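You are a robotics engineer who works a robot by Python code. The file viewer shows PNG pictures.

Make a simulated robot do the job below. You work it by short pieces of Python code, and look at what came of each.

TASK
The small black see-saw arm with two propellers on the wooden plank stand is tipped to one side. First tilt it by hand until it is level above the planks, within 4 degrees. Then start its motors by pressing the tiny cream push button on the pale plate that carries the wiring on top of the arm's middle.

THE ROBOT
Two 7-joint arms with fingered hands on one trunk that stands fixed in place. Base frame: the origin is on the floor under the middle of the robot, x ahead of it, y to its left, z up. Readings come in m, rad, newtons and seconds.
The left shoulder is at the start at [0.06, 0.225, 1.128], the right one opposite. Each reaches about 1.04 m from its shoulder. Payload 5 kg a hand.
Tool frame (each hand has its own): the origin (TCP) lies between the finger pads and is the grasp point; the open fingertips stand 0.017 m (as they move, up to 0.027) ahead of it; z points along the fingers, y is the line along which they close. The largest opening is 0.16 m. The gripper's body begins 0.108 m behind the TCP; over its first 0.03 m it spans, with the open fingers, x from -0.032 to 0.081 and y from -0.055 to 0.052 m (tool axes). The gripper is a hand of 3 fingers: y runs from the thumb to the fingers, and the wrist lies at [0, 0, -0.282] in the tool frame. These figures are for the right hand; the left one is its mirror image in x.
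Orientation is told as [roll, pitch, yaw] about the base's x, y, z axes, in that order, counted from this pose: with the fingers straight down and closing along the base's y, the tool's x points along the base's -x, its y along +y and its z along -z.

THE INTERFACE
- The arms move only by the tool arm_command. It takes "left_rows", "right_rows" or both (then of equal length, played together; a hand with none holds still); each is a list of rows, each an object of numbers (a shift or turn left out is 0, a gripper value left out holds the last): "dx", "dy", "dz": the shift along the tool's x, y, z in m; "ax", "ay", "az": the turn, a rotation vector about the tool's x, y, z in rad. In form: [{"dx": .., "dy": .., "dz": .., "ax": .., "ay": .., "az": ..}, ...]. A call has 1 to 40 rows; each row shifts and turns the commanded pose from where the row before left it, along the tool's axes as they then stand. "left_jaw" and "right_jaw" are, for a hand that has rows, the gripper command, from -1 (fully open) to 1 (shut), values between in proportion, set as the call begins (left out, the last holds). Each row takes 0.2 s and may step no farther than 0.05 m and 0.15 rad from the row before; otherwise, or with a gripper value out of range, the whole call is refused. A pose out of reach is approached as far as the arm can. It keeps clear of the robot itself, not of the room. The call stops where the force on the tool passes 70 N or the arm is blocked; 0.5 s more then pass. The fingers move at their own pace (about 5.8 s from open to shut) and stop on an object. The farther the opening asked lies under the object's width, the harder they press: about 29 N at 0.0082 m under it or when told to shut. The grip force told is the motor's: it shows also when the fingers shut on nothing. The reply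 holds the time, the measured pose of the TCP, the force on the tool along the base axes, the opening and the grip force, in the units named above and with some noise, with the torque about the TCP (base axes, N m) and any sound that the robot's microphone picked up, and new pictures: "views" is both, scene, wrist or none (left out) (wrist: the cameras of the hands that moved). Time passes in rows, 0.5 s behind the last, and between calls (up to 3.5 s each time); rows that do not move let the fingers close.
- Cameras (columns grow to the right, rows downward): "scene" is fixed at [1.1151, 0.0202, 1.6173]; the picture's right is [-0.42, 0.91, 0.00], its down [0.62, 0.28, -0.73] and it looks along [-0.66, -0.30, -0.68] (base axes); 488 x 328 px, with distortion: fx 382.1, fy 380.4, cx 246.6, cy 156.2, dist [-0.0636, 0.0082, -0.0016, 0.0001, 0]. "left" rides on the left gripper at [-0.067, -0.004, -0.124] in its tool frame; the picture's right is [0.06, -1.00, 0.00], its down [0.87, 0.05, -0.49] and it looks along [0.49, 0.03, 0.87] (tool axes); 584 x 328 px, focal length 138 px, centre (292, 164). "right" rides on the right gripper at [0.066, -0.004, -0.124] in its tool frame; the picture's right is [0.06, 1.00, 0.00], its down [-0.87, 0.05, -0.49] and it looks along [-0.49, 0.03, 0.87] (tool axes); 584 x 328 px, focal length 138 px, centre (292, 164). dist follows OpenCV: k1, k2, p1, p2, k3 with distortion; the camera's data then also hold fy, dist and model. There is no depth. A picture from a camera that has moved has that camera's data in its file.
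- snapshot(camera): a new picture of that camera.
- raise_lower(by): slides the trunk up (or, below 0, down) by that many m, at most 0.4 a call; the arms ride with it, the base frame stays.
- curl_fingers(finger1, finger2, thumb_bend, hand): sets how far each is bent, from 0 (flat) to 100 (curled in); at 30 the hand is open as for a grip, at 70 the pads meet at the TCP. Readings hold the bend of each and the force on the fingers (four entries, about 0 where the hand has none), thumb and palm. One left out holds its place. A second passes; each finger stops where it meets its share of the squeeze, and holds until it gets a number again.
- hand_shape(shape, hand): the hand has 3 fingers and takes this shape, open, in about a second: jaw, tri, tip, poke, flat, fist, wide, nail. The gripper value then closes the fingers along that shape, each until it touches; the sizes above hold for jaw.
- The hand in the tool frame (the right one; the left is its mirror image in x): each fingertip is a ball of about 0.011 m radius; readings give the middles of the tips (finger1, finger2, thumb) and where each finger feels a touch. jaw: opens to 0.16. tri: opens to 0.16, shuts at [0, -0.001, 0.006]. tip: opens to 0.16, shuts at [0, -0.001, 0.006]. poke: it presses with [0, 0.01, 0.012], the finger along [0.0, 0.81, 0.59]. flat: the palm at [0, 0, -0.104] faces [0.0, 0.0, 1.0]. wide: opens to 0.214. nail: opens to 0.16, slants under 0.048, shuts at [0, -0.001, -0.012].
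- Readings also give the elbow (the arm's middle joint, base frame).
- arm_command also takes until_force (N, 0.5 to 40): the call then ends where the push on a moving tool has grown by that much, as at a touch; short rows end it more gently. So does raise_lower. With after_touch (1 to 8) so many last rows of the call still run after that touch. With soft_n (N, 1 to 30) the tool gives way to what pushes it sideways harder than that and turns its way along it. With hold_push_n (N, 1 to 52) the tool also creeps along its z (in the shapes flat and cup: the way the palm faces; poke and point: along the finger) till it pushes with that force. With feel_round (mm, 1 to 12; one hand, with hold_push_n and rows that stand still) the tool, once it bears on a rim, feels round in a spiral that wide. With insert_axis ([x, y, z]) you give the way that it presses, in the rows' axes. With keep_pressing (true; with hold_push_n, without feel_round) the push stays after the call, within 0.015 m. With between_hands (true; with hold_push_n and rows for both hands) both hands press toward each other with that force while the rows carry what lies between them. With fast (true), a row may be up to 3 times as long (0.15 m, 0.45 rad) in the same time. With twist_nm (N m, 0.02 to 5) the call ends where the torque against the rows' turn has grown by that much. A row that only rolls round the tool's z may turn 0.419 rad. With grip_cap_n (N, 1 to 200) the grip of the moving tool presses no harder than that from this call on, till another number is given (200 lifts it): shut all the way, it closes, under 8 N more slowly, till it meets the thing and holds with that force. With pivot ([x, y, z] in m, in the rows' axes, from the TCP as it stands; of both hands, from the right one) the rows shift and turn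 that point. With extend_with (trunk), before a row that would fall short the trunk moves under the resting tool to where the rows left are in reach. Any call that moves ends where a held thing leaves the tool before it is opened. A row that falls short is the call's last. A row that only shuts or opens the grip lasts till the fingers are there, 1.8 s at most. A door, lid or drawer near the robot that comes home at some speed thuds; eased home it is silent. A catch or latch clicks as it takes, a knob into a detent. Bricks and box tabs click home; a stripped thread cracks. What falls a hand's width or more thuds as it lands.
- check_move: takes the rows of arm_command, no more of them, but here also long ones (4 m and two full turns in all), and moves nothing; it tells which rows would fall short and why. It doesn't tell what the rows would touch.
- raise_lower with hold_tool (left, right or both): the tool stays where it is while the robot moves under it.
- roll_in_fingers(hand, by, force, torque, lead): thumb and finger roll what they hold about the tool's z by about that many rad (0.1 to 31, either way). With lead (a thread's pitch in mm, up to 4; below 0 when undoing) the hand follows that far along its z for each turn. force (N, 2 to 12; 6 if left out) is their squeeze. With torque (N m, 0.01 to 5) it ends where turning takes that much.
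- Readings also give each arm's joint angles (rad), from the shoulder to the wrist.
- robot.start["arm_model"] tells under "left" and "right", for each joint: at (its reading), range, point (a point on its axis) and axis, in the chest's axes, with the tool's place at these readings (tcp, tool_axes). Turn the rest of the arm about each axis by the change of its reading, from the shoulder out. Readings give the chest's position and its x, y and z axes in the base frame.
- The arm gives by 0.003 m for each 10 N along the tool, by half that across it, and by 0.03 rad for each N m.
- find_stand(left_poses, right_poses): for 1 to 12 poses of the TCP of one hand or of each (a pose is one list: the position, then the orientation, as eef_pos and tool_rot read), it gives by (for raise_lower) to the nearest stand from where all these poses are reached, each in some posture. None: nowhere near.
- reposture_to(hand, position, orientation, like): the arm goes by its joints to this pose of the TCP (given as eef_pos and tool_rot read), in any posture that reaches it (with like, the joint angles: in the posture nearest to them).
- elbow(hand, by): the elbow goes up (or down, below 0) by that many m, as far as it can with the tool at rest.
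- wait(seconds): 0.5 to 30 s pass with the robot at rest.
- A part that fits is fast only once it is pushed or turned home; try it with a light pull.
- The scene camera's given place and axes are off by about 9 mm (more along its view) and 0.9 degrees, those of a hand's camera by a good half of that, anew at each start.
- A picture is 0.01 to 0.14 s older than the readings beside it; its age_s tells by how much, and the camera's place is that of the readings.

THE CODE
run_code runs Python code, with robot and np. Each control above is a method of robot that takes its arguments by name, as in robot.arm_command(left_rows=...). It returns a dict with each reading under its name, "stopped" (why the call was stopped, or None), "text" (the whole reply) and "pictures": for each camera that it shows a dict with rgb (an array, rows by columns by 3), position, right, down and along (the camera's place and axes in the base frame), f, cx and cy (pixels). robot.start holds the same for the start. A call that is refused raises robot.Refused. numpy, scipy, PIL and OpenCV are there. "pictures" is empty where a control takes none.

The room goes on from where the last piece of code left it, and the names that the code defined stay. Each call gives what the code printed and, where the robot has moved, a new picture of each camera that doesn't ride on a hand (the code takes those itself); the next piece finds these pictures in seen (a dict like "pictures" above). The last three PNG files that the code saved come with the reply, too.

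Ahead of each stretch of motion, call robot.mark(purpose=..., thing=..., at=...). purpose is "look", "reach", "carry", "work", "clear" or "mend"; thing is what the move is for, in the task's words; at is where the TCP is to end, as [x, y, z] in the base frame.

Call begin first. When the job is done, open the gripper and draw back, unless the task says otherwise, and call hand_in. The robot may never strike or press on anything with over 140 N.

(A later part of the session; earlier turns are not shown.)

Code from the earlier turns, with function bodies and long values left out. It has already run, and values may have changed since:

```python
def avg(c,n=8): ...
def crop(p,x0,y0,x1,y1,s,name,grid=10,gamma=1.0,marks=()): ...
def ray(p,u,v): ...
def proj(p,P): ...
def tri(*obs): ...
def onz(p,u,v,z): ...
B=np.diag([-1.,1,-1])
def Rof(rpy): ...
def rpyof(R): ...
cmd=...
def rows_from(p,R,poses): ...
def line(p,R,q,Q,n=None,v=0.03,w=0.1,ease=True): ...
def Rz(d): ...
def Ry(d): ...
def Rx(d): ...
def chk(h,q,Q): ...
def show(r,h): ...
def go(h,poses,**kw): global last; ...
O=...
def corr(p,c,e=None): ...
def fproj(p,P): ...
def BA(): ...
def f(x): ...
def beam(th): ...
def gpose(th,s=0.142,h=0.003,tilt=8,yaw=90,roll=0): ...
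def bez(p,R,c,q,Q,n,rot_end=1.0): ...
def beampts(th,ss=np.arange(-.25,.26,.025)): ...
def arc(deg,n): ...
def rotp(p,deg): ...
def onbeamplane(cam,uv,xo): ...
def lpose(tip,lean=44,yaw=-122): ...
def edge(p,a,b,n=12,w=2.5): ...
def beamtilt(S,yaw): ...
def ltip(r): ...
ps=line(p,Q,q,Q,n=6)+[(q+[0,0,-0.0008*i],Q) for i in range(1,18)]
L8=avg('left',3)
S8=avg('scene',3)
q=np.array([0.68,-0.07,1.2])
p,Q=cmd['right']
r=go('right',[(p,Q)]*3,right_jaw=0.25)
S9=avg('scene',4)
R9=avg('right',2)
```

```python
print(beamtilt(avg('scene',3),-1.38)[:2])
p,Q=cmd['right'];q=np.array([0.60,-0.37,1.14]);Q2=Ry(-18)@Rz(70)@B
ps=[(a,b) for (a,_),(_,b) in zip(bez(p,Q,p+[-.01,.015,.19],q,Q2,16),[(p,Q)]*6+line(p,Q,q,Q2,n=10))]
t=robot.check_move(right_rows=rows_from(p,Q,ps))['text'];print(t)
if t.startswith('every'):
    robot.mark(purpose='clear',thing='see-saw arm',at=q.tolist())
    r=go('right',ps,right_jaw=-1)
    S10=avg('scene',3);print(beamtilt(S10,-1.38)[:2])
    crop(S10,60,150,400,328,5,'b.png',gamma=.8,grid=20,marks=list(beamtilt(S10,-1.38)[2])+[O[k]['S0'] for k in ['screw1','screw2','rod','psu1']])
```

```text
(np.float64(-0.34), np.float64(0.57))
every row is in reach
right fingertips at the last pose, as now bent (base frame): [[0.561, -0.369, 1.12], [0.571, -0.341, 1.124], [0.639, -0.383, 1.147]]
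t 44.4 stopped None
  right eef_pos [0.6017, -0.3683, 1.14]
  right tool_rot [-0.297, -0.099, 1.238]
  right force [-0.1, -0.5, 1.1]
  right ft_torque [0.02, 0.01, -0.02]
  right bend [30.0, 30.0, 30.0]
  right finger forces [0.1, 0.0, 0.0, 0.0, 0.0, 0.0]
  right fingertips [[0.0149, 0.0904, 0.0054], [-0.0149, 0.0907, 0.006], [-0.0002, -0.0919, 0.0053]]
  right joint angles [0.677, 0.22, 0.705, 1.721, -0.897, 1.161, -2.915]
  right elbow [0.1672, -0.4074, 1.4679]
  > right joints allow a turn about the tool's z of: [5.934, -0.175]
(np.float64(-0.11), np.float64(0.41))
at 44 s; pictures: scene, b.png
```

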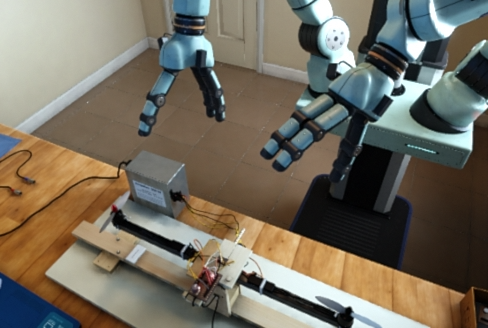

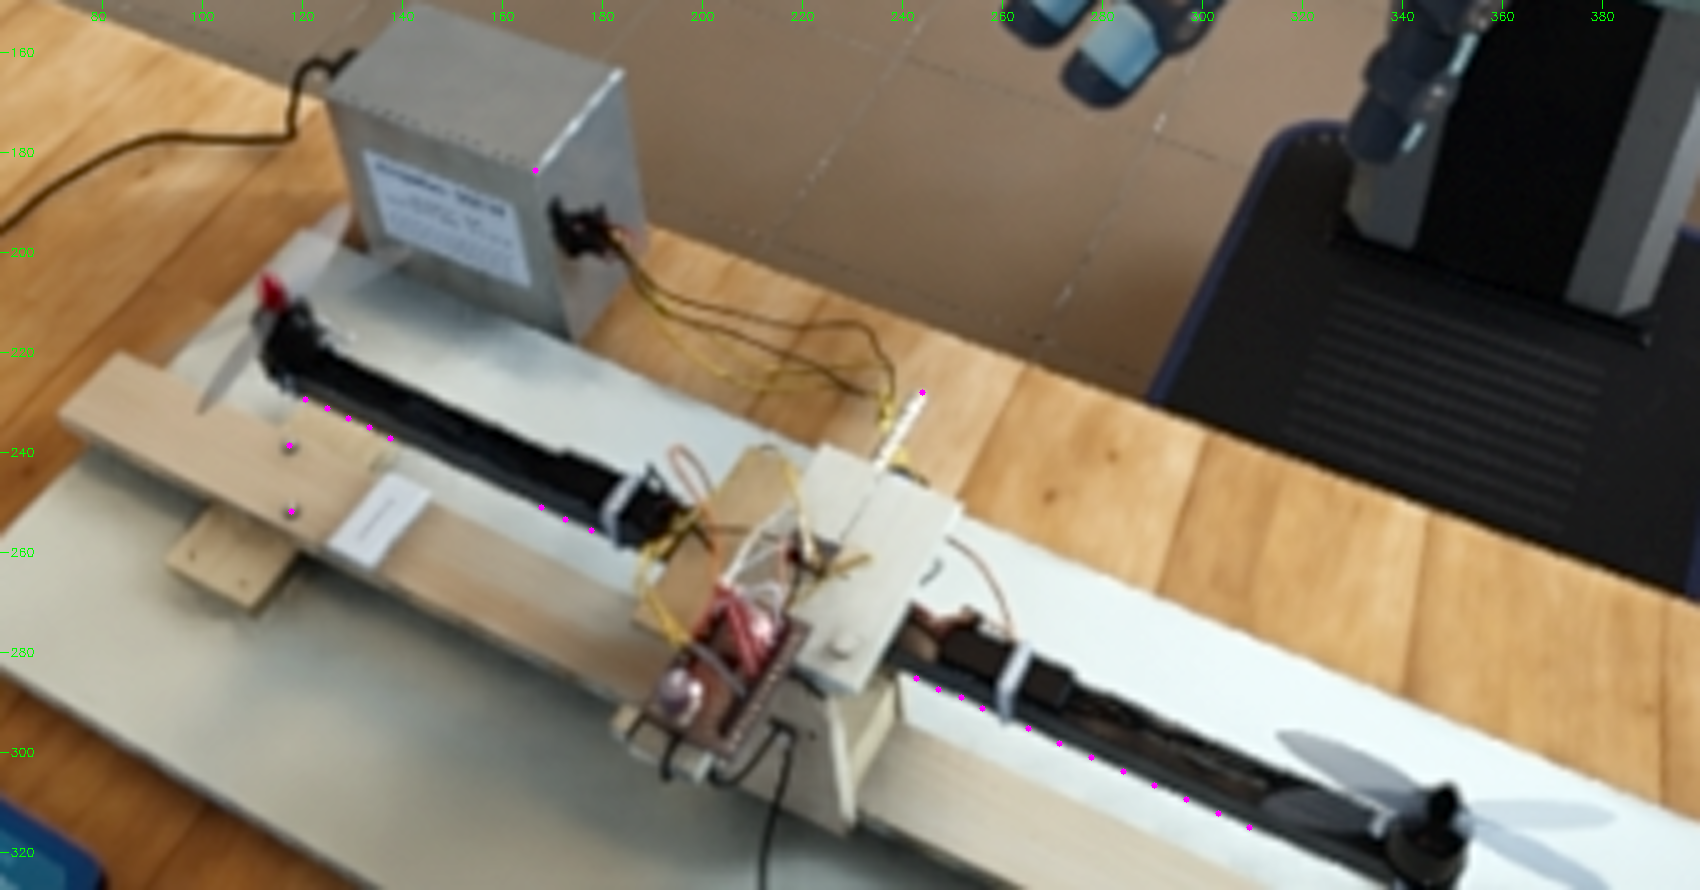

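```python
S11=avg('scene',6);print(beamtilt(S11,-1.38)[:2])
crop(S11,0,0,488,328,3,'a.png',grid=0)
```

```text
(np.float64(-0.11), np.float64(0.45))
at 46 s; pictures: a.png
```

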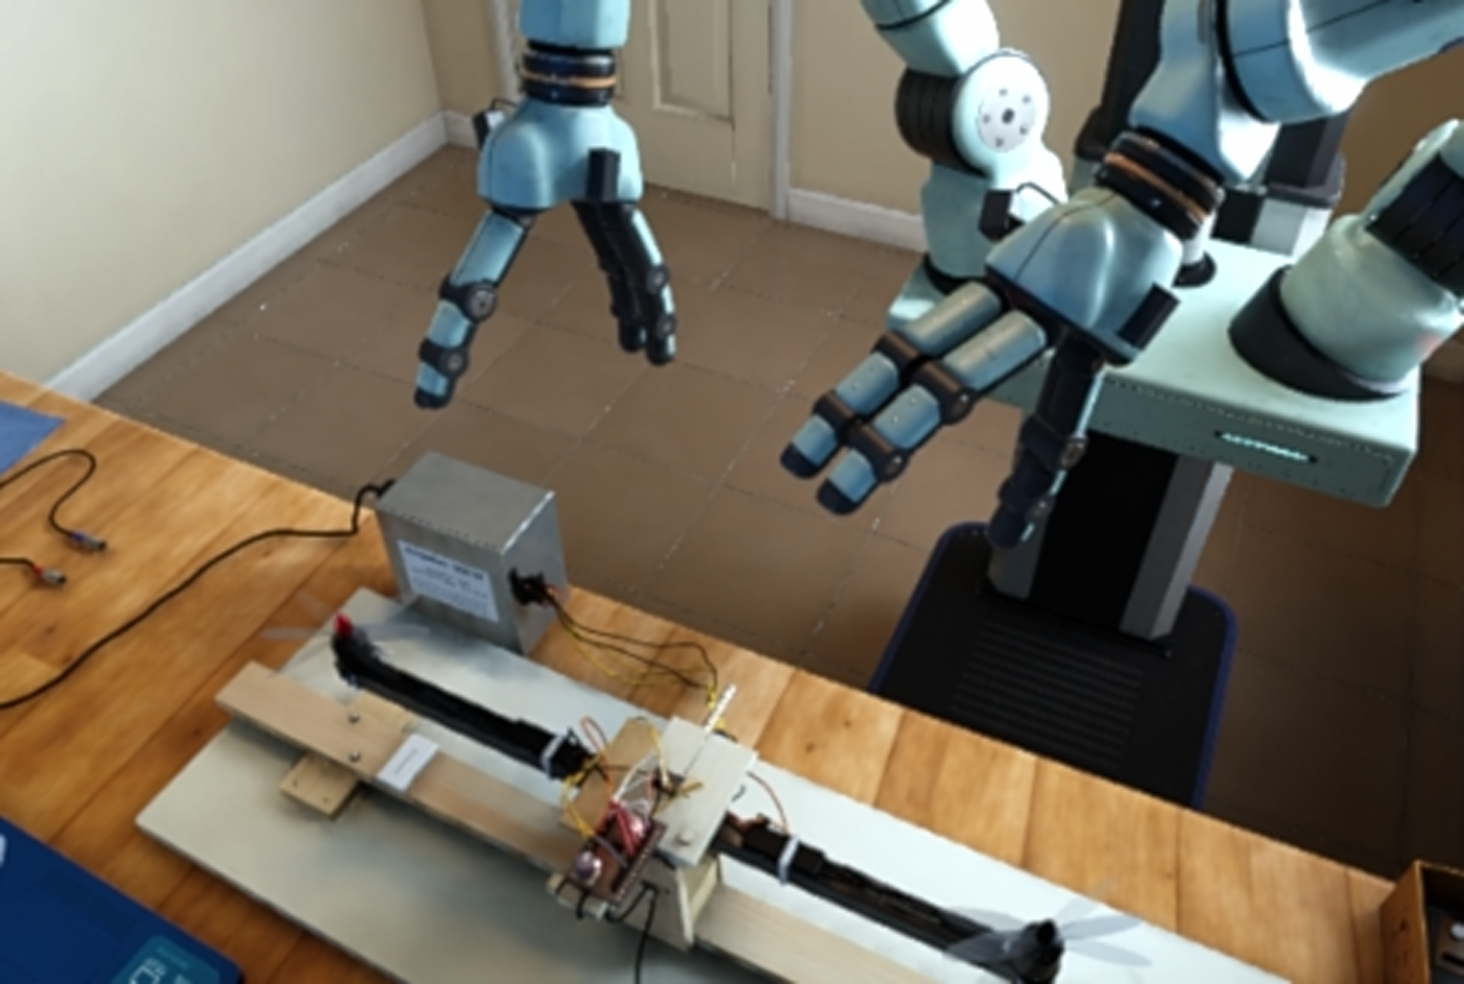

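Request:
hand_in()

```text
Handed in.
```

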